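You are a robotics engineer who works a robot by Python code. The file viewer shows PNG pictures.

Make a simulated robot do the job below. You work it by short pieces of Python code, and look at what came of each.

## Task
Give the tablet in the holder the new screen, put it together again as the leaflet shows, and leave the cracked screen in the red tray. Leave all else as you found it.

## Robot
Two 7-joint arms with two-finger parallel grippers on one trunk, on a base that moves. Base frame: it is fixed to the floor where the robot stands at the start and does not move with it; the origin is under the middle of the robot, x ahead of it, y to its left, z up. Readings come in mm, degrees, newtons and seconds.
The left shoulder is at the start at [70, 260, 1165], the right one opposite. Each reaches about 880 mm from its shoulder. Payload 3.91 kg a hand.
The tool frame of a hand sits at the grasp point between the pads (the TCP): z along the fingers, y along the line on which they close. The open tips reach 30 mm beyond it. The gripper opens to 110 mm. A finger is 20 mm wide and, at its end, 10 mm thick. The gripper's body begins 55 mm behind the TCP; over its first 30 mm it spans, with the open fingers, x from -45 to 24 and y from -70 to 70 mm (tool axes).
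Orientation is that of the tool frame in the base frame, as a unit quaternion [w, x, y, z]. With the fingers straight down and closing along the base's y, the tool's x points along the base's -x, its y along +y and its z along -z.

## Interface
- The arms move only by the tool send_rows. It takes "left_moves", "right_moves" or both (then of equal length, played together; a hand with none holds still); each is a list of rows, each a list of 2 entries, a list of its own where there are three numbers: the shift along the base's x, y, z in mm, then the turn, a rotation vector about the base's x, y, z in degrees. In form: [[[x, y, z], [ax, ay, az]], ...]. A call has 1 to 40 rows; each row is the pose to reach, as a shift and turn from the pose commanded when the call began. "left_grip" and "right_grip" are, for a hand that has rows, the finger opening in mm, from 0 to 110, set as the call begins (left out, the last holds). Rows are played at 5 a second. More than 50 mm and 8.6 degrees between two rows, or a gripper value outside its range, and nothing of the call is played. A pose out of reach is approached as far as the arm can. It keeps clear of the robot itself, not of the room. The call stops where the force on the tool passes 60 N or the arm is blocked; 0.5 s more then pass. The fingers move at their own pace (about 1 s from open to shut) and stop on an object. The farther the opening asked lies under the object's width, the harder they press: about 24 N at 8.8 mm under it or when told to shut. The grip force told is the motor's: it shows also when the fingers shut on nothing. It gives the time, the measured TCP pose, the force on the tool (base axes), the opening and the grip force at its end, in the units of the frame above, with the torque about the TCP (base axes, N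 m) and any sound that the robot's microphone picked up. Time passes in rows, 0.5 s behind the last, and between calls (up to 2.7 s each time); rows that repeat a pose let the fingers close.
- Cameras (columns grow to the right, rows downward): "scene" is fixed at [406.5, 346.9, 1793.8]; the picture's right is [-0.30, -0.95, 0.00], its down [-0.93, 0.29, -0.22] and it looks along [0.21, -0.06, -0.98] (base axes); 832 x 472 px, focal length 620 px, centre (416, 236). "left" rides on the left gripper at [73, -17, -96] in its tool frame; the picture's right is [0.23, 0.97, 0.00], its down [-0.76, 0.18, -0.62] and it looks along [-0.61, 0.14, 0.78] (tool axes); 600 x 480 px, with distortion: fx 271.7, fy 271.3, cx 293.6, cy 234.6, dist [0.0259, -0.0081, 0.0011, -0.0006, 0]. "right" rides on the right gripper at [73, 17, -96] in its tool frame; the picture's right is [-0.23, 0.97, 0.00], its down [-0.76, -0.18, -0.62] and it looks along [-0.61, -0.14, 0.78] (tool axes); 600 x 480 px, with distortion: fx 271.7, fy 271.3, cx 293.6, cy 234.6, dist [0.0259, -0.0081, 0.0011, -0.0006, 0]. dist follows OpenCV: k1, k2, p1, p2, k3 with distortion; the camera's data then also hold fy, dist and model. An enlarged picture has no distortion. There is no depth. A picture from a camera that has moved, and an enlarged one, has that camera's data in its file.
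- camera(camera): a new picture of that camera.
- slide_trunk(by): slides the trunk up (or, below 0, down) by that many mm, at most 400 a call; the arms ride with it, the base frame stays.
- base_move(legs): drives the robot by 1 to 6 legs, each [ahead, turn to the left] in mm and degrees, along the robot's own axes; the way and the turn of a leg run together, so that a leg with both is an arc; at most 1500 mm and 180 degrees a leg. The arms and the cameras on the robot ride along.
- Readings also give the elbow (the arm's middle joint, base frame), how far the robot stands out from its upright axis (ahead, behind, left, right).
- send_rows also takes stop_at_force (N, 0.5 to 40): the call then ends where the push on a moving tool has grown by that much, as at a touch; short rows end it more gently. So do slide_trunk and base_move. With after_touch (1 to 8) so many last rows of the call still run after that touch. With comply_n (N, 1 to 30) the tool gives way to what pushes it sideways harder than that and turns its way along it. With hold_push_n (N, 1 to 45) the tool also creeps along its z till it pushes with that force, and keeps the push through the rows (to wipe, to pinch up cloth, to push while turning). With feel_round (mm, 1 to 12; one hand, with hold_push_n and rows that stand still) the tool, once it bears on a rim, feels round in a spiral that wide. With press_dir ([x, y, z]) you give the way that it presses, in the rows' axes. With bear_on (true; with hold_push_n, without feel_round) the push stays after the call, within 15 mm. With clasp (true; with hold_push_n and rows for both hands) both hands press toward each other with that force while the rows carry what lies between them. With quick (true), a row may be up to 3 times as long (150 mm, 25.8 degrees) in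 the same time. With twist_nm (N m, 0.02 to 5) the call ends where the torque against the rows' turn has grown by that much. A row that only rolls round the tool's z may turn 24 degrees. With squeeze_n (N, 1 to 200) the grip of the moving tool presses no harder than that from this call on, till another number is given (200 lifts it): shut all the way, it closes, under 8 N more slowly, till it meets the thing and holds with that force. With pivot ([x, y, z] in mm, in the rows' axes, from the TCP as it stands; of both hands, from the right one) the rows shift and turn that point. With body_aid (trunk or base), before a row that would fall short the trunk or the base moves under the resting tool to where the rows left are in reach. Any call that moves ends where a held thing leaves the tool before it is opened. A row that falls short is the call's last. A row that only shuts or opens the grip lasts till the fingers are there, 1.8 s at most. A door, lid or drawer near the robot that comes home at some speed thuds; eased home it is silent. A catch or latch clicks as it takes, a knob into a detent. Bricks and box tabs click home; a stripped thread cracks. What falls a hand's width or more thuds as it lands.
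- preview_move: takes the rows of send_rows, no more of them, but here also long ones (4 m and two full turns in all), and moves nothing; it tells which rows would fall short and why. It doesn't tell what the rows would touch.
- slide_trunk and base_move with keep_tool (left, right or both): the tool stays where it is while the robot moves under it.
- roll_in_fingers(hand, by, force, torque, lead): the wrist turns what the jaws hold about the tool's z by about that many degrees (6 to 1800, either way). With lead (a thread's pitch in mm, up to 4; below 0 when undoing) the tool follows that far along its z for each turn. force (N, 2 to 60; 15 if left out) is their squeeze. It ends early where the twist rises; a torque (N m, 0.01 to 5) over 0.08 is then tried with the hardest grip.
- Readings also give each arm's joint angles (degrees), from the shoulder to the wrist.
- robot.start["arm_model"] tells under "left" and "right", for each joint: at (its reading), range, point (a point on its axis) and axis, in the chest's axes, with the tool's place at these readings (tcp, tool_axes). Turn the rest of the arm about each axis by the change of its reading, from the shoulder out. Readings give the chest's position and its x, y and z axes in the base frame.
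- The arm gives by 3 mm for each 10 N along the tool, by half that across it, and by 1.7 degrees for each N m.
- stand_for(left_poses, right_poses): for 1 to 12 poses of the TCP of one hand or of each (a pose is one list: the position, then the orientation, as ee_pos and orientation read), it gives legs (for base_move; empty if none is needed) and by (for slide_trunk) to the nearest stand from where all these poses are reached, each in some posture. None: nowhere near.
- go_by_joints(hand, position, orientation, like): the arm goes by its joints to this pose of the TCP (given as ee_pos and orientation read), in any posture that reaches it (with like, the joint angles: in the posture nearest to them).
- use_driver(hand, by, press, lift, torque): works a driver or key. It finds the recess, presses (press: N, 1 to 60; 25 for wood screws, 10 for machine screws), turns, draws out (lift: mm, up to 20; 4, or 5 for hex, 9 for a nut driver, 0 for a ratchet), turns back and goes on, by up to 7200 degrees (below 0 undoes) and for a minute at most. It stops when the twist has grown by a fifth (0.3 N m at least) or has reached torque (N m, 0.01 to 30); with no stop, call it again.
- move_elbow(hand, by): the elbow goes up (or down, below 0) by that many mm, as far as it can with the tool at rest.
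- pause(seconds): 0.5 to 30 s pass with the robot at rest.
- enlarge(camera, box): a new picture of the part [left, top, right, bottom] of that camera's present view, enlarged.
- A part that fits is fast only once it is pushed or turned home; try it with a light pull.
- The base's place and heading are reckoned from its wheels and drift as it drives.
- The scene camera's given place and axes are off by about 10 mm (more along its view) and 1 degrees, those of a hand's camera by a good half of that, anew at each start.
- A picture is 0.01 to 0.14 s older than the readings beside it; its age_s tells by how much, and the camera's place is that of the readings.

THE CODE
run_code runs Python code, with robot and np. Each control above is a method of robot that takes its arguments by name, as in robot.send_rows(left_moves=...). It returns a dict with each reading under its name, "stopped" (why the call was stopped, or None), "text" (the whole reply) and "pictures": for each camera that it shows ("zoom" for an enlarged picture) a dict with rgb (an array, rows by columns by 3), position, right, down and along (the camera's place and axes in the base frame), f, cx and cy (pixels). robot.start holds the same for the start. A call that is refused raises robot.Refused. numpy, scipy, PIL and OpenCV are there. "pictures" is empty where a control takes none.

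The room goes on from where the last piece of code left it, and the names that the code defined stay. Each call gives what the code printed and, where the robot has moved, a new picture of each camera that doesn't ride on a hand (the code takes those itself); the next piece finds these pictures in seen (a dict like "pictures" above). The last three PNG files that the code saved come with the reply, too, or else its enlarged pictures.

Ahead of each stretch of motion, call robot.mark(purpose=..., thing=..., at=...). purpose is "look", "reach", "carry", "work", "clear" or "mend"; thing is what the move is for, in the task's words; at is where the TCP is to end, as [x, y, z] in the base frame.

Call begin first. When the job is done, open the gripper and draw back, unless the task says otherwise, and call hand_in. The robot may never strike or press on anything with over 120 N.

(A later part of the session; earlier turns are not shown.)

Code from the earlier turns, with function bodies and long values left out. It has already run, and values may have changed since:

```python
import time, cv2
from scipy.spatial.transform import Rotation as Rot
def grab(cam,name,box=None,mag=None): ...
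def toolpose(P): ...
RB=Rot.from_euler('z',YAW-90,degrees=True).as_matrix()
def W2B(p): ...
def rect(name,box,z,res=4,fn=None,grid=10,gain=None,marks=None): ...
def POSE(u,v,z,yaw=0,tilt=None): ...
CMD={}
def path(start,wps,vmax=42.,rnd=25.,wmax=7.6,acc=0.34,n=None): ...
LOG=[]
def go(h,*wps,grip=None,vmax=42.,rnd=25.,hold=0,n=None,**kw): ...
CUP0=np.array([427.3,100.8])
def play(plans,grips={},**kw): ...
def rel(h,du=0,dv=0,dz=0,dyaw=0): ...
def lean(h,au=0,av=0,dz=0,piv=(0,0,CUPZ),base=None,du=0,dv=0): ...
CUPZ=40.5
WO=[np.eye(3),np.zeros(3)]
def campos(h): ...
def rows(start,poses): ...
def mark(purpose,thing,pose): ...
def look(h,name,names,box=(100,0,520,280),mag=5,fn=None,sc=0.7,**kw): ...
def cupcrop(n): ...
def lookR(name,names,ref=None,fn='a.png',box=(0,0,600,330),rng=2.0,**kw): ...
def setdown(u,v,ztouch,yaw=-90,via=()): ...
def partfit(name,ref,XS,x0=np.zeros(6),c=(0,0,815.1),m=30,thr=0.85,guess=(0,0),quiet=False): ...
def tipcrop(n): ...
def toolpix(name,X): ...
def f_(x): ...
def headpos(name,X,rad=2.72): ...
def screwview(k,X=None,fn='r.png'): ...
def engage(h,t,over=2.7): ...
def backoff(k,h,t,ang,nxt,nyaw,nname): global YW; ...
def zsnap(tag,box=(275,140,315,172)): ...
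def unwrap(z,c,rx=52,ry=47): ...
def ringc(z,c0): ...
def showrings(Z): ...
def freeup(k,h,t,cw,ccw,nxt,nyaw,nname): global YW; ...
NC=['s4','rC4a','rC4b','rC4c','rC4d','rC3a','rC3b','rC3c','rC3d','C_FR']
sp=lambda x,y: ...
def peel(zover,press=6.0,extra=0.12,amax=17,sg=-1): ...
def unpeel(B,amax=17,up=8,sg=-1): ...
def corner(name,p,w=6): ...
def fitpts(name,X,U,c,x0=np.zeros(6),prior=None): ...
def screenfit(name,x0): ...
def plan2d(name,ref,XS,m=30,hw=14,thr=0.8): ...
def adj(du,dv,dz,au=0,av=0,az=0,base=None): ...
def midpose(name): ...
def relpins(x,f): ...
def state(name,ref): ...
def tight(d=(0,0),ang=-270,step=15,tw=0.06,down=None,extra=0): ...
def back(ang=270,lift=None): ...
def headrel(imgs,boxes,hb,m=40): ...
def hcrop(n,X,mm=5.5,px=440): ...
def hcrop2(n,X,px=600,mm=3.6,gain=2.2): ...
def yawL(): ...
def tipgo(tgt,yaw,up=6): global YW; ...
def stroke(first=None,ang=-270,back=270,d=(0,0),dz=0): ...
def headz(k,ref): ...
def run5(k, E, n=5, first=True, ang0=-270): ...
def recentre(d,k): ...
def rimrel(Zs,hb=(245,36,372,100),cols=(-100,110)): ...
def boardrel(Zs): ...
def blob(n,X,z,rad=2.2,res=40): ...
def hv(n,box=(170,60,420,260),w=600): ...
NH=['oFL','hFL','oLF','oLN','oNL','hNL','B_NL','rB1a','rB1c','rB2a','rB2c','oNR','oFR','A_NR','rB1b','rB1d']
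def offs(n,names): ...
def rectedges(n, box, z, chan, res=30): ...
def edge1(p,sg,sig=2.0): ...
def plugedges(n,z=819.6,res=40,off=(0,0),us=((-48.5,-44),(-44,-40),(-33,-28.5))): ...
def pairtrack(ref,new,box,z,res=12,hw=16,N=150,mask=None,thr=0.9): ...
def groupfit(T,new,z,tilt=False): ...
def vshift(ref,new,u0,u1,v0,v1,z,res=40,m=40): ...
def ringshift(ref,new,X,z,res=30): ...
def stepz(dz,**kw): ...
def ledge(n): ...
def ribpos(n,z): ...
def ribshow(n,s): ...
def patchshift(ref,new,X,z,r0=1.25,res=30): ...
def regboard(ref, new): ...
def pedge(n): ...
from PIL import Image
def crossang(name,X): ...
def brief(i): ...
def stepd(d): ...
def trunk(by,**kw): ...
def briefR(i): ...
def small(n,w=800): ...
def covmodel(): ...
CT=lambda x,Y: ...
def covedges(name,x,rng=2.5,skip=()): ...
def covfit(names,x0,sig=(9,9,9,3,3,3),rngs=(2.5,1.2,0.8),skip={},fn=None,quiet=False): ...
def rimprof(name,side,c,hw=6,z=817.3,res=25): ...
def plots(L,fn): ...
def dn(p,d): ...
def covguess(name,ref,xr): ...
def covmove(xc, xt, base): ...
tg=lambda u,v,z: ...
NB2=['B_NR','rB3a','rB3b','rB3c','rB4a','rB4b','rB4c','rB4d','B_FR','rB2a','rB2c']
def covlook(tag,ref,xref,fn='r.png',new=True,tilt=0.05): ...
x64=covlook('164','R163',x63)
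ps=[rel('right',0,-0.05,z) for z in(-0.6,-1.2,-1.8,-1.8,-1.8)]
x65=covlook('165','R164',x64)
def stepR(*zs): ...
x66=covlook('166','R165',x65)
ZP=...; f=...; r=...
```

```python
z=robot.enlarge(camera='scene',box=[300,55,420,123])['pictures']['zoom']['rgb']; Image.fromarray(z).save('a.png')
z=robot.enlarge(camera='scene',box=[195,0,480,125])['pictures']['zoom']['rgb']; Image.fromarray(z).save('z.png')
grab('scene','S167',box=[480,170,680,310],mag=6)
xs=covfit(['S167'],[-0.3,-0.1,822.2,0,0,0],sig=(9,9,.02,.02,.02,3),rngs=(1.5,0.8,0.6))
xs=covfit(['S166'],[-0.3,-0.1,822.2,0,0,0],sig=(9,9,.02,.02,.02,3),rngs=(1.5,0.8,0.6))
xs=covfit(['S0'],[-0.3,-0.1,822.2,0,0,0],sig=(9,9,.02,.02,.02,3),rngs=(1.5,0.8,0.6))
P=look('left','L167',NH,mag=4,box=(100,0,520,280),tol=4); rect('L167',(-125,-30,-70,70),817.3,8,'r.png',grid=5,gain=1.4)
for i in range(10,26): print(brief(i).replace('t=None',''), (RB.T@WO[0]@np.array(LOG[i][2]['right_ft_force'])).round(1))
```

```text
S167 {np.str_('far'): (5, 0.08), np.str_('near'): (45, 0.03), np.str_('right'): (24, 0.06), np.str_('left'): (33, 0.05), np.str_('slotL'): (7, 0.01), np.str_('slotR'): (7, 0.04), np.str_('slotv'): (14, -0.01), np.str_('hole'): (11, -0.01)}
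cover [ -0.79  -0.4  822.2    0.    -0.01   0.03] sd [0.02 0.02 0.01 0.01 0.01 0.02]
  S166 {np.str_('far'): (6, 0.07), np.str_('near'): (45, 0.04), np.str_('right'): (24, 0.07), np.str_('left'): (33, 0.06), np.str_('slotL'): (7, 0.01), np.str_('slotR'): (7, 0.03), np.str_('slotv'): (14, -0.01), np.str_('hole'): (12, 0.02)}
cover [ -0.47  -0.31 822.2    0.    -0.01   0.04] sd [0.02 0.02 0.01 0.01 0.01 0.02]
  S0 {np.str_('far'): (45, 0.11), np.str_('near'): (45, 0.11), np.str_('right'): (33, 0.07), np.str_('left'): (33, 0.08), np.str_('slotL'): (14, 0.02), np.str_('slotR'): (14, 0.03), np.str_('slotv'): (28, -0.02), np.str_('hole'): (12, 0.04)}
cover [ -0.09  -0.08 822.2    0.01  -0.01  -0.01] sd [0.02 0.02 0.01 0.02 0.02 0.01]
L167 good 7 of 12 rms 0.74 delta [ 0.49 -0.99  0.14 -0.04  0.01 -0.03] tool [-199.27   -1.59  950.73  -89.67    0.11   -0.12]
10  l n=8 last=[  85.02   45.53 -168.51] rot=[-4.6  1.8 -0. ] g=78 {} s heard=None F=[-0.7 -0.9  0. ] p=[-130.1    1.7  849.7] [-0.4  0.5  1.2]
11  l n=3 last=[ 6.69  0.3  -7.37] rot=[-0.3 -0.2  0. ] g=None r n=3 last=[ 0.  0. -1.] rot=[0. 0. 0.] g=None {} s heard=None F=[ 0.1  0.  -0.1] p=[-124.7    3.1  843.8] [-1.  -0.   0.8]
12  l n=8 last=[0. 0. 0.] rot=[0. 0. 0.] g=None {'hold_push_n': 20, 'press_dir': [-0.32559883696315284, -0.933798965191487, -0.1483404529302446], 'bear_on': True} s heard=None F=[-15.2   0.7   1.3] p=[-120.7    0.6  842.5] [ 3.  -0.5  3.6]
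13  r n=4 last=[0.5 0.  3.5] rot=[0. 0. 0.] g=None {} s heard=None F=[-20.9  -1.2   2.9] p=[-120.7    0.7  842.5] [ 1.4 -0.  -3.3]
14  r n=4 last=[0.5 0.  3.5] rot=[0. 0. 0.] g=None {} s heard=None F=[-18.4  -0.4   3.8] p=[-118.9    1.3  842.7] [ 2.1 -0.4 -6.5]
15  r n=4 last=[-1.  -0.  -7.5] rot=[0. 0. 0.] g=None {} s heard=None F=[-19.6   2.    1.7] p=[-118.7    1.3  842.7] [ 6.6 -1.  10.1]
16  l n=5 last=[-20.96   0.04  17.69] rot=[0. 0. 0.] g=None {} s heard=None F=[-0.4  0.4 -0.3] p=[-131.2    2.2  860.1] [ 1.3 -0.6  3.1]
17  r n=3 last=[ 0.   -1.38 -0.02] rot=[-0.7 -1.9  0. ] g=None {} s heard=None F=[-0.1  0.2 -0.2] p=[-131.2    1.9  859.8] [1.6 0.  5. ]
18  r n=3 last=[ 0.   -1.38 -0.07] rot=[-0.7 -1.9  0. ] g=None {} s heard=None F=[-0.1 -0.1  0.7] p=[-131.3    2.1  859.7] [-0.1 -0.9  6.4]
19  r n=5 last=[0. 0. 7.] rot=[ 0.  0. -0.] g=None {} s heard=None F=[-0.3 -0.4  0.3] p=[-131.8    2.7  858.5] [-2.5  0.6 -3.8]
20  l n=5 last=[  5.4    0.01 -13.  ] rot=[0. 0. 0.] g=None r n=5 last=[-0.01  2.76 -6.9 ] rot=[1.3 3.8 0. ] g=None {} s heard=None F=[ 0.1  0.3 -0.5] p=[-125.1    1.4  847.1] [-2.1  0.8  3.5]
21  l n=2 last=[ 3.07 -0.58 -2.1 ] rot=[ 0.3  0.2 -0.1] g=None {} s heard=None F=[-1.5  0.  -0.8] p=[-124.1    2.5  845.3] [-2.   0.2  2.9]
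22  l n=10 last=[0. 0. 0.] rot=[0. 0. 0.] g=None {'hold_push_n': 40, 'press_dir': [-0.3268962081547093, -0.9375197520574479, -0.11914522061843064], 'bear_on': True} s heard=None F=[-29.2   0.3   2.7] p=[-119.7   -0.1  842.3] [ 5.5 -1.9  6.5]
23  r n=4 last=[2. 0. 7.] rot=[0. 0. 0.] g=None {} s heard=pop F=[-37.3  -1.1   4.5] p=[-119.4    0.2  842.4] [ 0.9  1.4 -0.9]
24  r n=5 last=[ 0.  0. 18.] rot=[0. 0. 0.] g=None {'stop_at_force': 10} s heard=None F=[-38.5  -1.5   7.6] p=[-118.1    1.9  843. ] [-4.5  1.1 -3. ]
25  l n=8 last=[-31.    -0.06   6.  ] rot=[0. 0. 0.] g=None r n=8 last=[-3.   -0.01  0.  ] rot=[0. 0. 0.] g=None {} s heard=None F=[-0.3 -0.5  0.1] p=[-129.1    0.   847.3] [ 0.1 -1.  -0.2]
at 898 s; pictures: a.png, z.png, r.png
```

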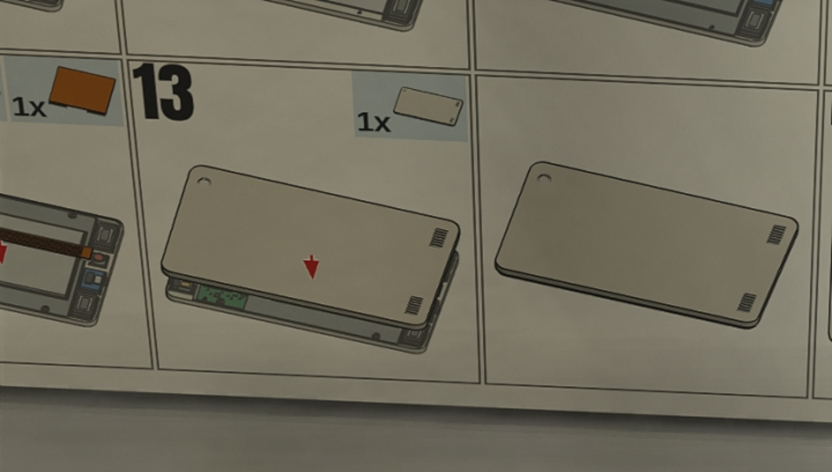

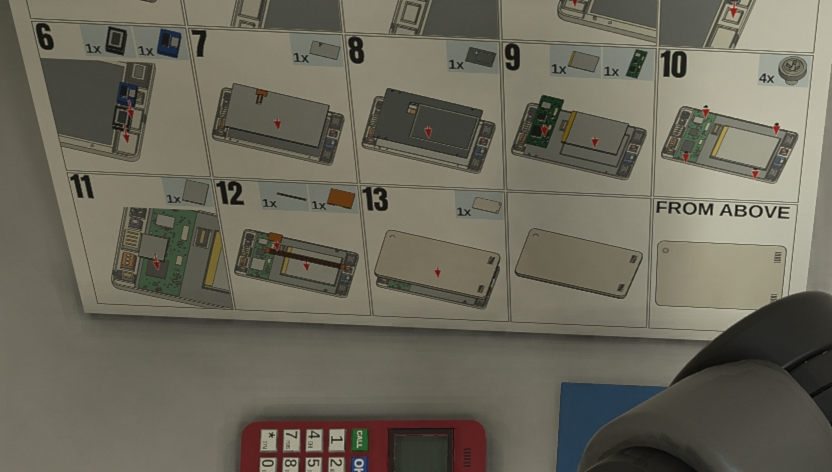

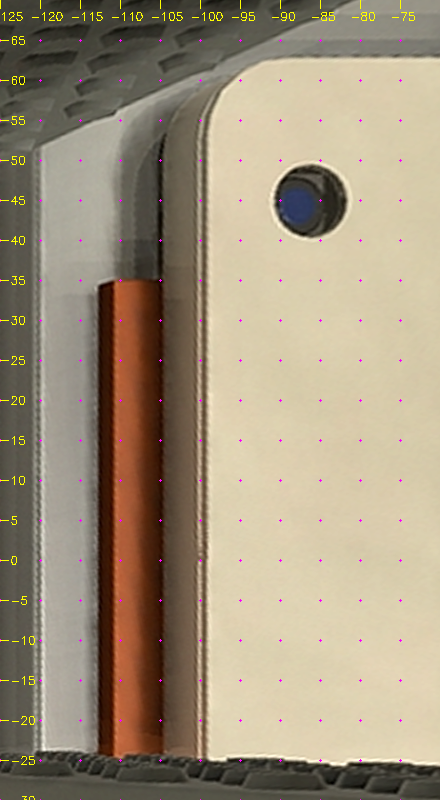

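```python
ims=[]
def lens(n,z=820.5):
    im=rect(n,(-96,37,-82,51),z,25).astype(np.float32); b=cv2.GaussianBlur(im[...,2]-im[...,0],(0,0),2); m=b>0.5*(b.max()+np.median(b)); 
    yy,xx=np.mgrid[:m.shape[0],:m.shape[1]]; c=(-96+xx[m].mean()/25,51-yy[m].mean()/25); print(n,'lens',np.round(c,2),'r',round(np.sqrt(m.sum()/np.pi)/25,2)); return np.clip(im*1.5,0,255).astype(np.uint8)
for n in ['S0','S17','S164','S165','S166','S167','L86','L165','L167','L2']:
    im=lens(n).copy(); cv2.putText(im,n,(5,18),0,0.6,(255,0,0),2); ims.append(im)
Image.fromarray(np.vstack([np.hstack(ims[:5]),np.hstack(ims[5:])])).save('a.png')
x=covfit(['S167','L167'],[-0.8,-0.4,822.2,0,0,0],sig=(9,9,2,.03,.03,3),rngs=(1.5,0.8,0.6))
```

```text
S0 lens [-89.18  43.69] r 2.32
S17 lens [-89.17  43.68] r 2.27
S164 lens [-89.16  43.77] r 2.42
S165 lens [-89.19  43.68] r 2.36
S166 lens [-89.32  43.55] r 2.35
S167 lens [-89.62  43.43] r 2.35
L86 lens [-89.75  43.7 ] r 2.25
L165 lens [-89.77  43.77] r 2.33
L167 lens [-90.4   43.45] r 2.41
L2 lens [-89.34  44.06] r 2.32
  S167 {np.str_('far'): (5, 0.07), np.str_('near'): (45, 0.07), np.str_('right'): (24, 0.04), np.str_('left'): (33, 0.02), np.str_('slotL'): (7, 0.03), np.str_('slotR'): (7, 0.02), np.str_('slotv'): (14, -0.01), np.str_('hole'): (11, 0.01)}
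  L167 {np.str_('far'): (16, 0.11), np.str_('left'): (25, 0.05), np.str_('hole'): (12, 0.03)}
cover [ -0.74  -0.31 821.87   0.01  -0.16  -0.02] sd [0.03 0.02 0.08 0.02 0.03 0.02]
at 898 s; pictures: a.png
```

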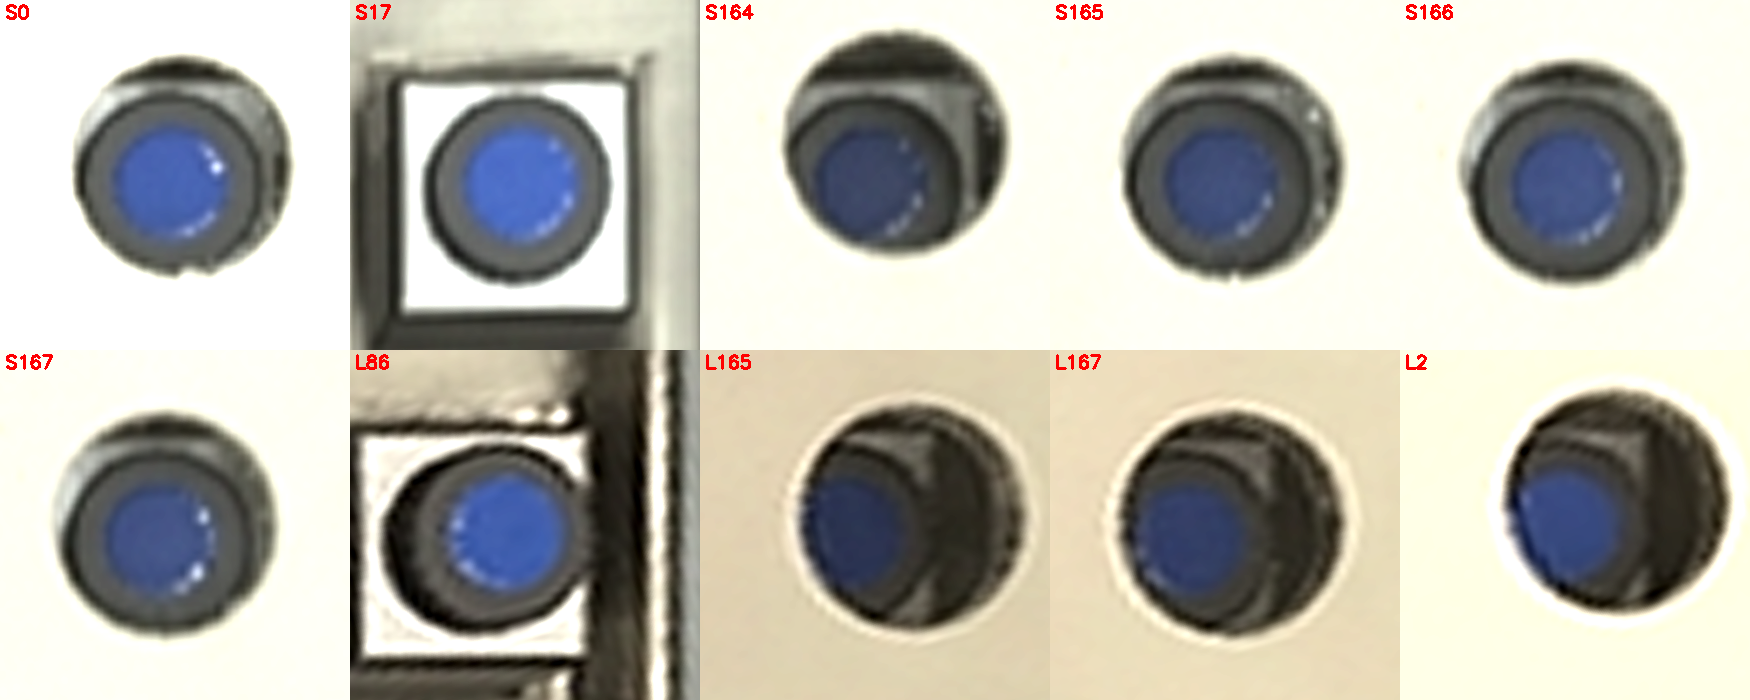

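```python
mark('clear','suction cup',rel('right',0,-12,17))
B=rel('right',0.4,0.1,9.6); sg=1; press=6.0
p=[rel('right',0.2,0.05,1.8)]+[lean('right',sg*a,dz=-press-0.12*min(a,14),base=B,piv=(0,-sg*15,CUPZ)) for a in(0,2,6,10,14,17)]
r=play({'right':p},{}); print(r.get('heard'))
Image.fromarray(robot.enlarge(camera='right',box=[200,110,400,270])['pictures']['zoom']['rgb']).save('z.png')
```

```text
right at [ -0.58  -9.8  862.79 -90.03  17.35   0.57] cmd [ -1.3  -11.59 855.77 -90.23  16.72   0.38] F [ 1.1  2.9 17.3] T [ 0.07  0.05 -0.05] w 16.7 gf 24.2
  t 900.2 stopped:  ['heard: snap']
snap
at 900 s; pictures: scene, z.png
```

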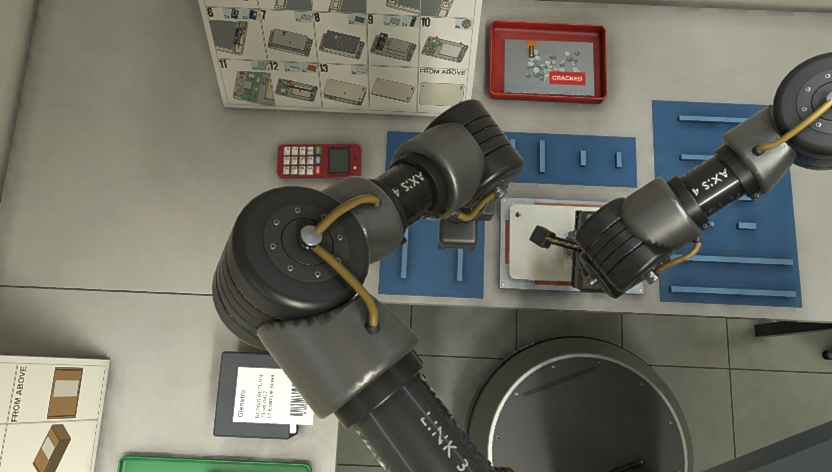

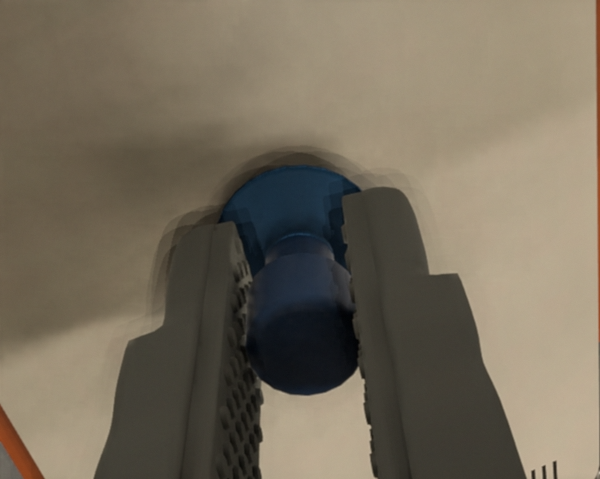

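```python
r=unpeel(B,amax=17,up=6,sg=1); print(r.get('heard'))
grab('scene','S168',box=[480,170,680,310],mag=6)
xs=covfit(['S168'],[-0.3,-0.1,822.2,0,0,0],sig=(9,9,.02,.02,.02,3),rngs=(1.5,0.8,0.6)); lens('S168')
P=look('left','L168',NH,mag=4,box=(100,0,520,280),tol=4); rect('L168',(-125,-30,-70,70),817.3,7,'r.png',grid=5,gain=1.4)
x=covfit(['S168','L168'],xs,sig=(9,9,2,.03,.03,3),rngs=(1.5,0.8,0.6))
rect('S0',(380,55,470,150),799.5,5,'a.png',grid=10); print(CUP0)
```

```text
right at [ -0.83 -10.97 870.81 -90.11  16.88   0.45] cmd [ -1.3  -11.59 869.45 -90.23  16.72   0.38] F [-0.3  0.1 -0.5] T [ 0.01 -0.02  0.  ] w 16.7 gf 24.0
  t 901.6 stopped:  []
None
  S168 {np.str_('far'): (34, 0.05), np.str_('near'): (18, 0.1), np.str_('left'): (33, 0.02), np.str_('hole'): (12, 0.04)}
cover [ -0.5   -0.42 822.2    0.    -0.     0.06] sd [0.03 0.03 0.01 0.01 0.01 0.03]
S168 lens [-89.67  43.21] r 2.37
L168 good 7 of 12 rms 1.27 delta [ 0.22 -0.86  0.46  0.02  0.14  0.11] tool [-200.05   -0.75  950.08  -89.62    0.11   -0.15]
  S168 {np.str_('far'): (34, 0.06), np.str_('near'): (18, 0.13), np.str_('left'): (33, -0.0), np.str_('hole'): (12, 0.03)}
  L168 {np.str_('far'): (16, 0.01), np.str_('left'): (24, 0.04), np.str_('hole'): (12, 0.01)}
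cover [ -0.45  -0.33 821.81   0.03  -0.01   0.06] sd [0.03 0.03 0.07 0.03 0.02 0.02]
[427.3 100.8]
at 902 s; pictures: scene, r.png, a.png
```

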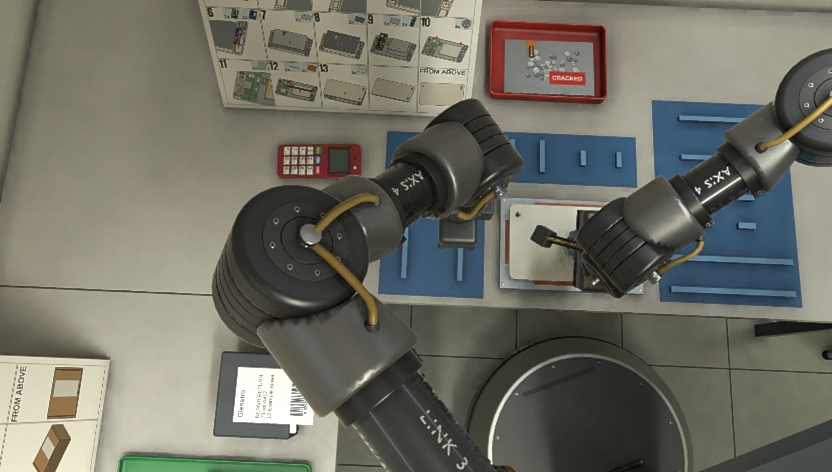

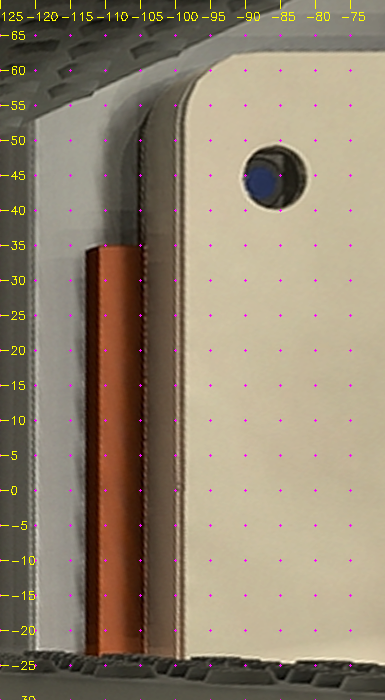

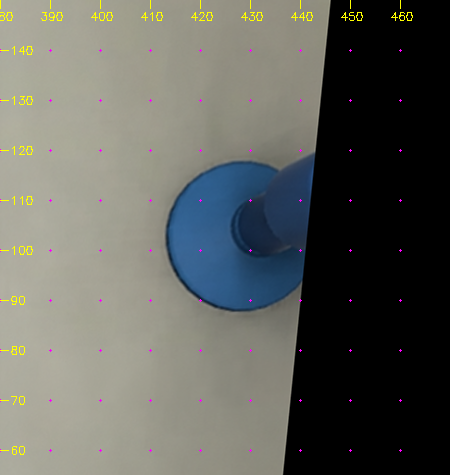

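```python
R,t=campos('right'); 
CMD['right']=(CMD['right'][0]+RB@np.array([0.3,-0.3,0.0]),Rot.from_rotvec(np.radians(RB@np.array([0.35,-0.15,0.25]))).as_matrix()@CMD['right'][1])
home=POSE(426.9,102.8,843,-89.9)
mark('carry','suction cup',POSE(426.9,102.8,837.2,-89.9))
r=go('right',POSE(50,5,900,-89.9),POSE(426.9,102.8,885,-89.9),home,rnd=35); print(r.get('heard'))
P=lookR('R169',NC+['rC5a','rC5b','rC6a','rC6b','C_NR'],fn='a.png',rng=2.5)
R,t=toolpose(P); cf=W2B(t+R@[0,0,38.1]); print('cup face',cf.round(2))
rect('R169',(400,75,460,130),cf[2]+1.0,7,'r.png',grid=5)
grab('scene','S170',box=[480,170,680,310],mag=6); xs=covfit(['S170'],[-0.3,-0.1,822.2,0,0,0],sig=(9,9,2,.5,.5,3),rngs=(1.5,0.8,0.6)); rect('S170',(-125,-85,125,85),822.2,4,'z.png',grid=20)
```

```text
right at [428.86 102.91 844.14 -89.96   0.16  -0.14] cmd [426.9 102.8 843.  -89.9   0.    0. ] F [-0.5 -0.2 -0.4] T [-0.01  0.01 -0.01] w 16.7 gf 24.3
  t 905.1 stopped:  []
None
Traceback (most recent call last):
  File "code77", line 14, in loc
    coarse(name,names,rng); kw.setdefault('prior',(3,3,3,.25,.25,.25)); match(name,names,tol=kw.pop('tol',3.5),**kw)
                                                                        ~~~~~^^^^^^^^^^^^^^^^^^^^^^^^^^^^^^^^^^^^^^^
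  File "code64", line 34, in match
    PD[name],e=pnp(name,obs,prior)
               ~~~^^^^^^^^^^^^^^^^
  File "code37", line 7, in pnp
    s=least_squares(f,PD.get(P['name'],np.zeros(6)),loss='cauchy',f_scale=1.5); return s.x,f(s.x)[:-6].reshape(-1,2)
  File "code37", line 5, in f
    R,t=campose(P,DEL,{P['name']:e}); c=(X-t)@R
                                         ~^~
ValueError: operands could not be broadcast together with shapes (0,) (3,)
at 905 s; pictures: scene, 5655_zoom.png, 5656_zoom.png, 5657_zoom.png
```

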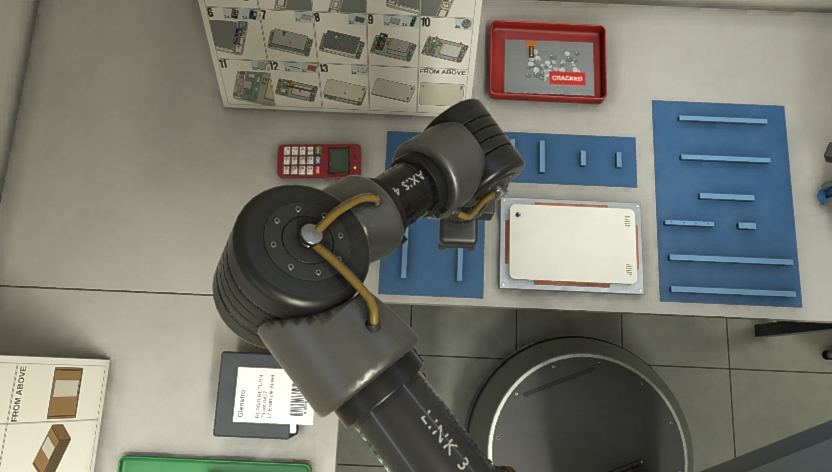

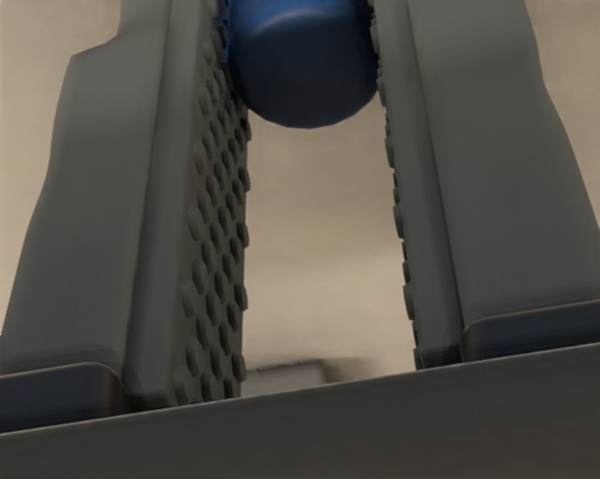

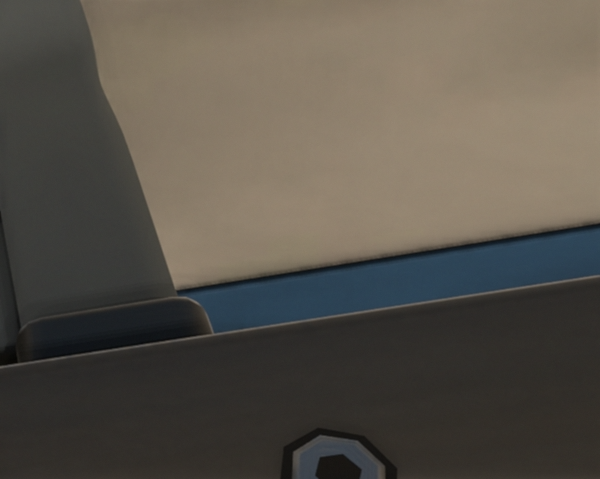

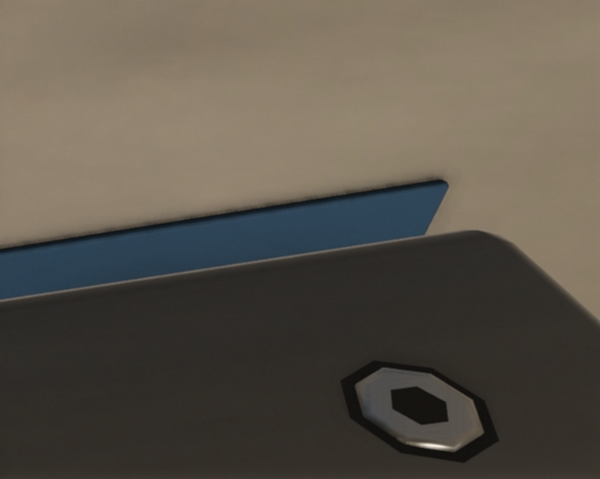

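```python
ps=[rel('right',-0.6,0.4,z) for z in(-2.5,-4.2,-5.1,-5.8,-6.4,-7.0,-7.5)]
r=play({'right':ps},{},stop_at_force=2.0); print(r.get('heard'),r['stopped'])
Image.fromarray(robot.enlarge(camera='right',box=[200,110,400,270])['pictures']['zoom']['rgb']).save('r.png')
grab('scene','S170',box=[480,170,680,310],mag=6); xs=covfit(['S170'],[-0.3,-0.1,822.2,0,0,0],sig=(9,9,2,.5,.5,3),rngs=(1.5,0.8,0.6)); rect('S170',(-125,-85,125,85),822.2,4,'z.png',grid=20)
```

```text
right at [427.49 104.19 837.7  -89.92   0.13  -0.03] cmd [427.49 104.19 837.7  -89.9    0.     0.  ] F [ 0.2 -0.3  0.4] T [-0.03 -0.   -0.03] w 16.7 gf 24.1
  t 906.6 stopped: stopped in row 5 (right hand): the force on the tool changed by as much as was asked; the commanded pose now l []
None stopped in row 5 (right hand): the force on the tool changed by as much as was asked; the commanded pose now lies on the row's line, as far along as the tool got
  S170 {np.str_('far'): (45, 0.01), np.str_('near'): (45, 0.01), np.str_('right'): (33, 0.02), np.str_('left'): (33, 0.01), np.str_('slotL'): (14, -0.01), np.str_('slotR'): (14, 0.05), np.str_('slotv'): (28, -0.02), np.str_('hole'): (11, 0.0)}
cover [ -0.61  -0.59 822.85   0.11   0.02   0.07] sd [0.06 0.06 0.26 0.07 0.06 0.02]
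at 907 s; pictures: scene, r.png, z.png
```

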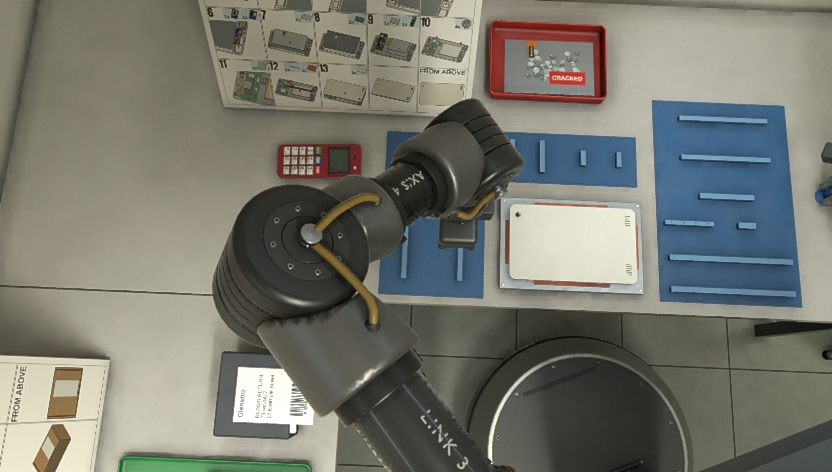

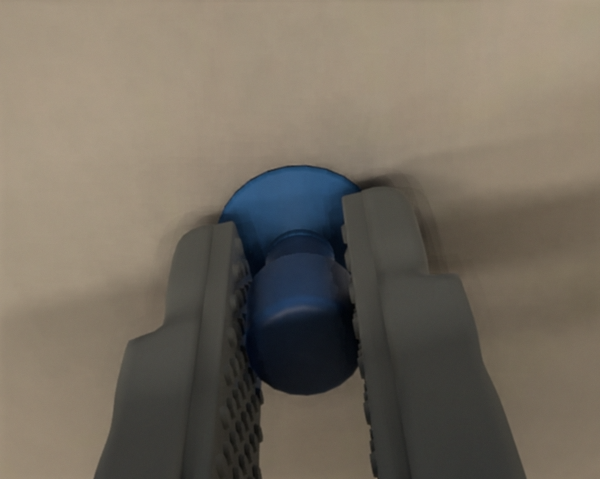

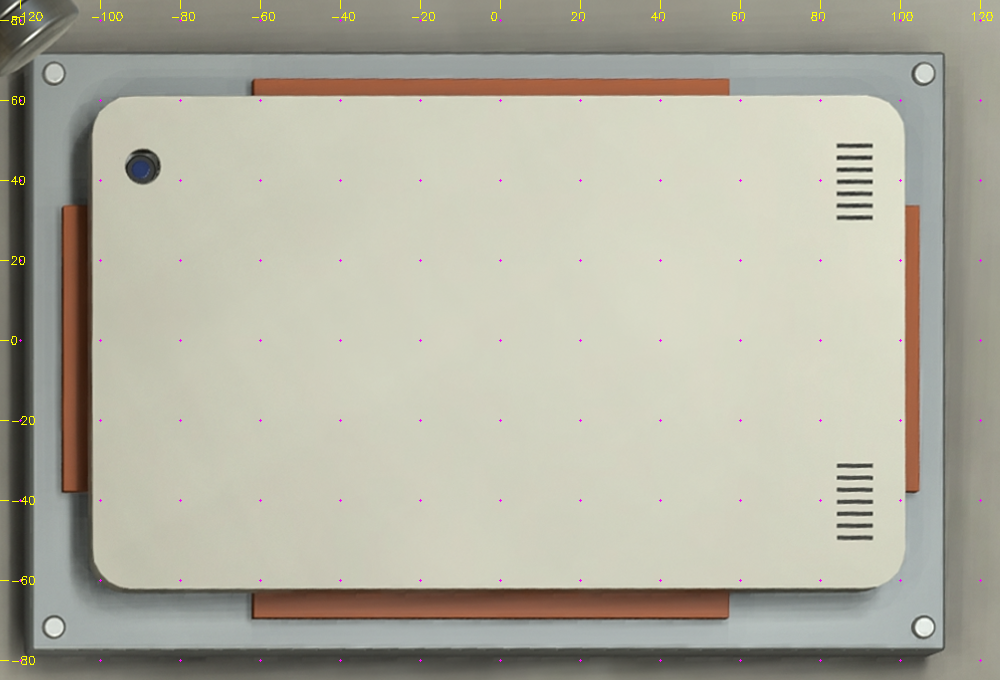

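```python
wr=[rel('right',0,0,75),rel('right',0,-25,135)]; wl=[rel('left',-20,-70,70)]
q=robot.preview_move(right_moves=rows(CMD['right'],wr),left_moves=rows(CMD['left'],wl*2)); print(q['text'])
if 'every row' in q['text'] and 'short' not in q['text']:
    mark('clear','suction cup',wr[-1])
    pr=[CMD['right']]*3+path(CMD['right'],wr,vmax=35,rnd=20); pl=[CMD['left']]*3+path(CMD['left'],wl,n=len(pr)-3)
    r=play({'right':pr,'left':pl},{'right':60,'left':60}); print(r.get('heard'))
    Image.fromarray(robot.camera(camera='right')['pictures']['right']['rgb']).save('r.png')
    s=robot.camera(camera='scene')['pictures']['scene']['rgb']; s0=robot.start['pictures']['scene']['rgb']
    Image.fromarray(np.vstack([s0,s])).save('a.png')
    Image.fromarray(robot.enlarge(camera='scene',box=[470,10,640,110])['pictures']['zoom']['rgb']).save('z.png')
```

```text
every row is in reach
right at [427.59  78.55 971.97 -90.02   0.1   -0.15] cmd [427.49  79.19 972.7  -89.9    0.     0.  ] F [-0.1  0.5 -0.3] T [0.03 0.01 0.02] w 60.6 gf 0.1
left at [-219.18  -69.69 1020.4   -89.78    0.06   -0.22] cmd [-220.  -70. 1020.  -90.    0.    0.] F [ 0.6  0.  -0.1] T [ 0.   -0.04 -0.02] w 60.2 gf 0.0
  t 909.9 stopped:  []
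None
at 910 s; pictures: scene, r.png, a.png, z.png
```

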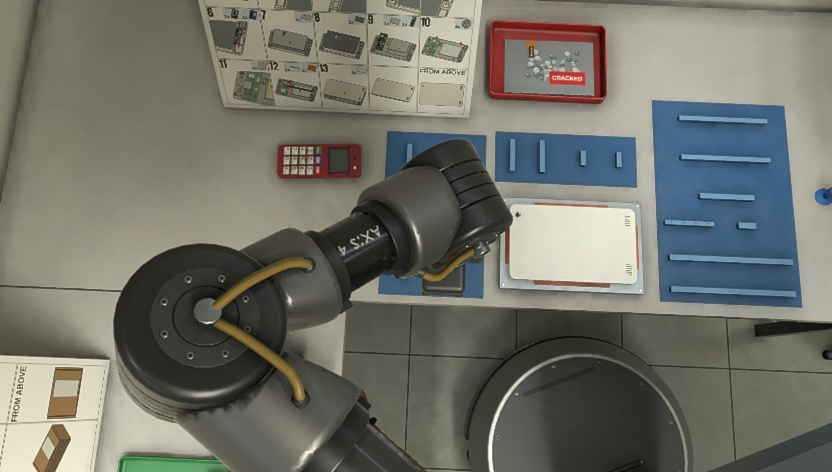

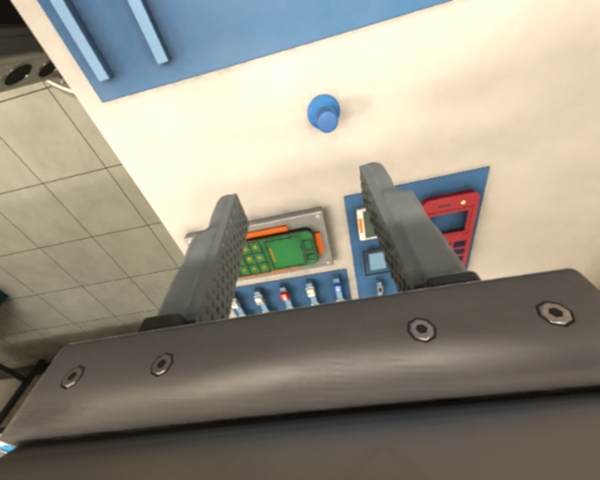

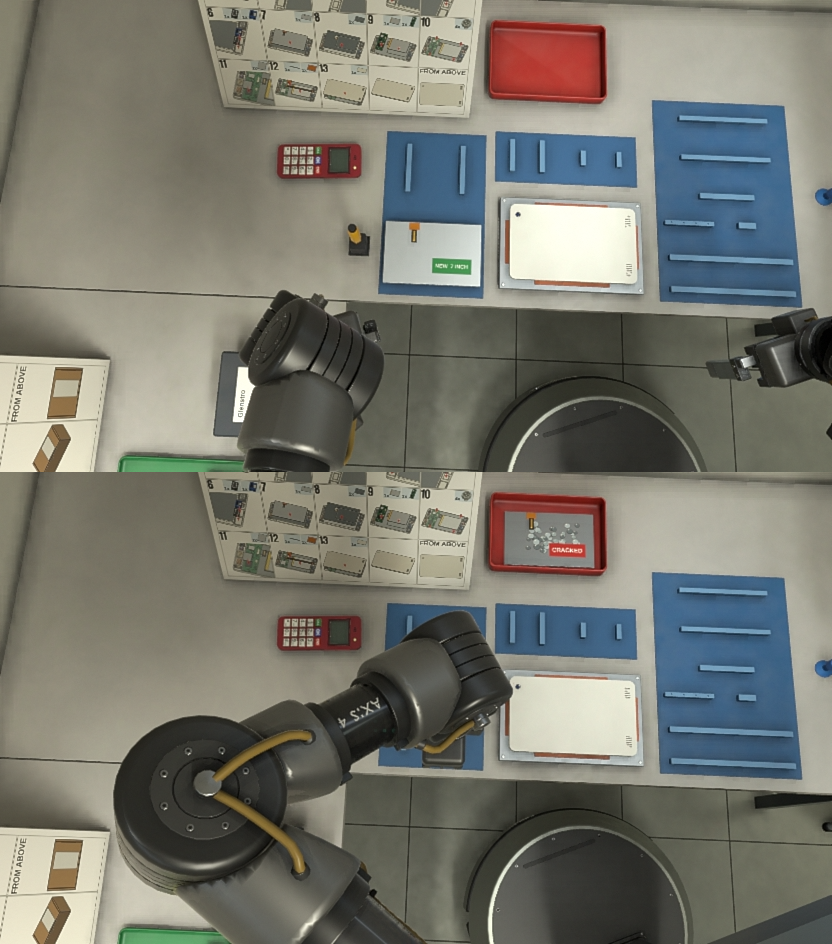

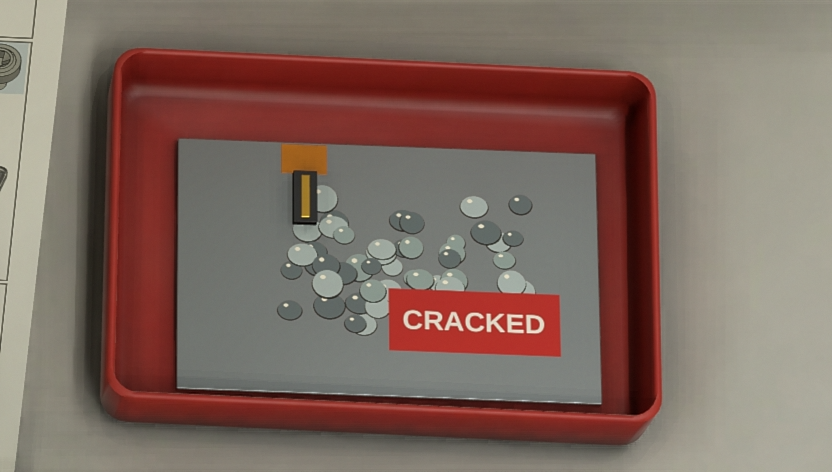

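Request:
hand_in()

```text
Handed in.
```

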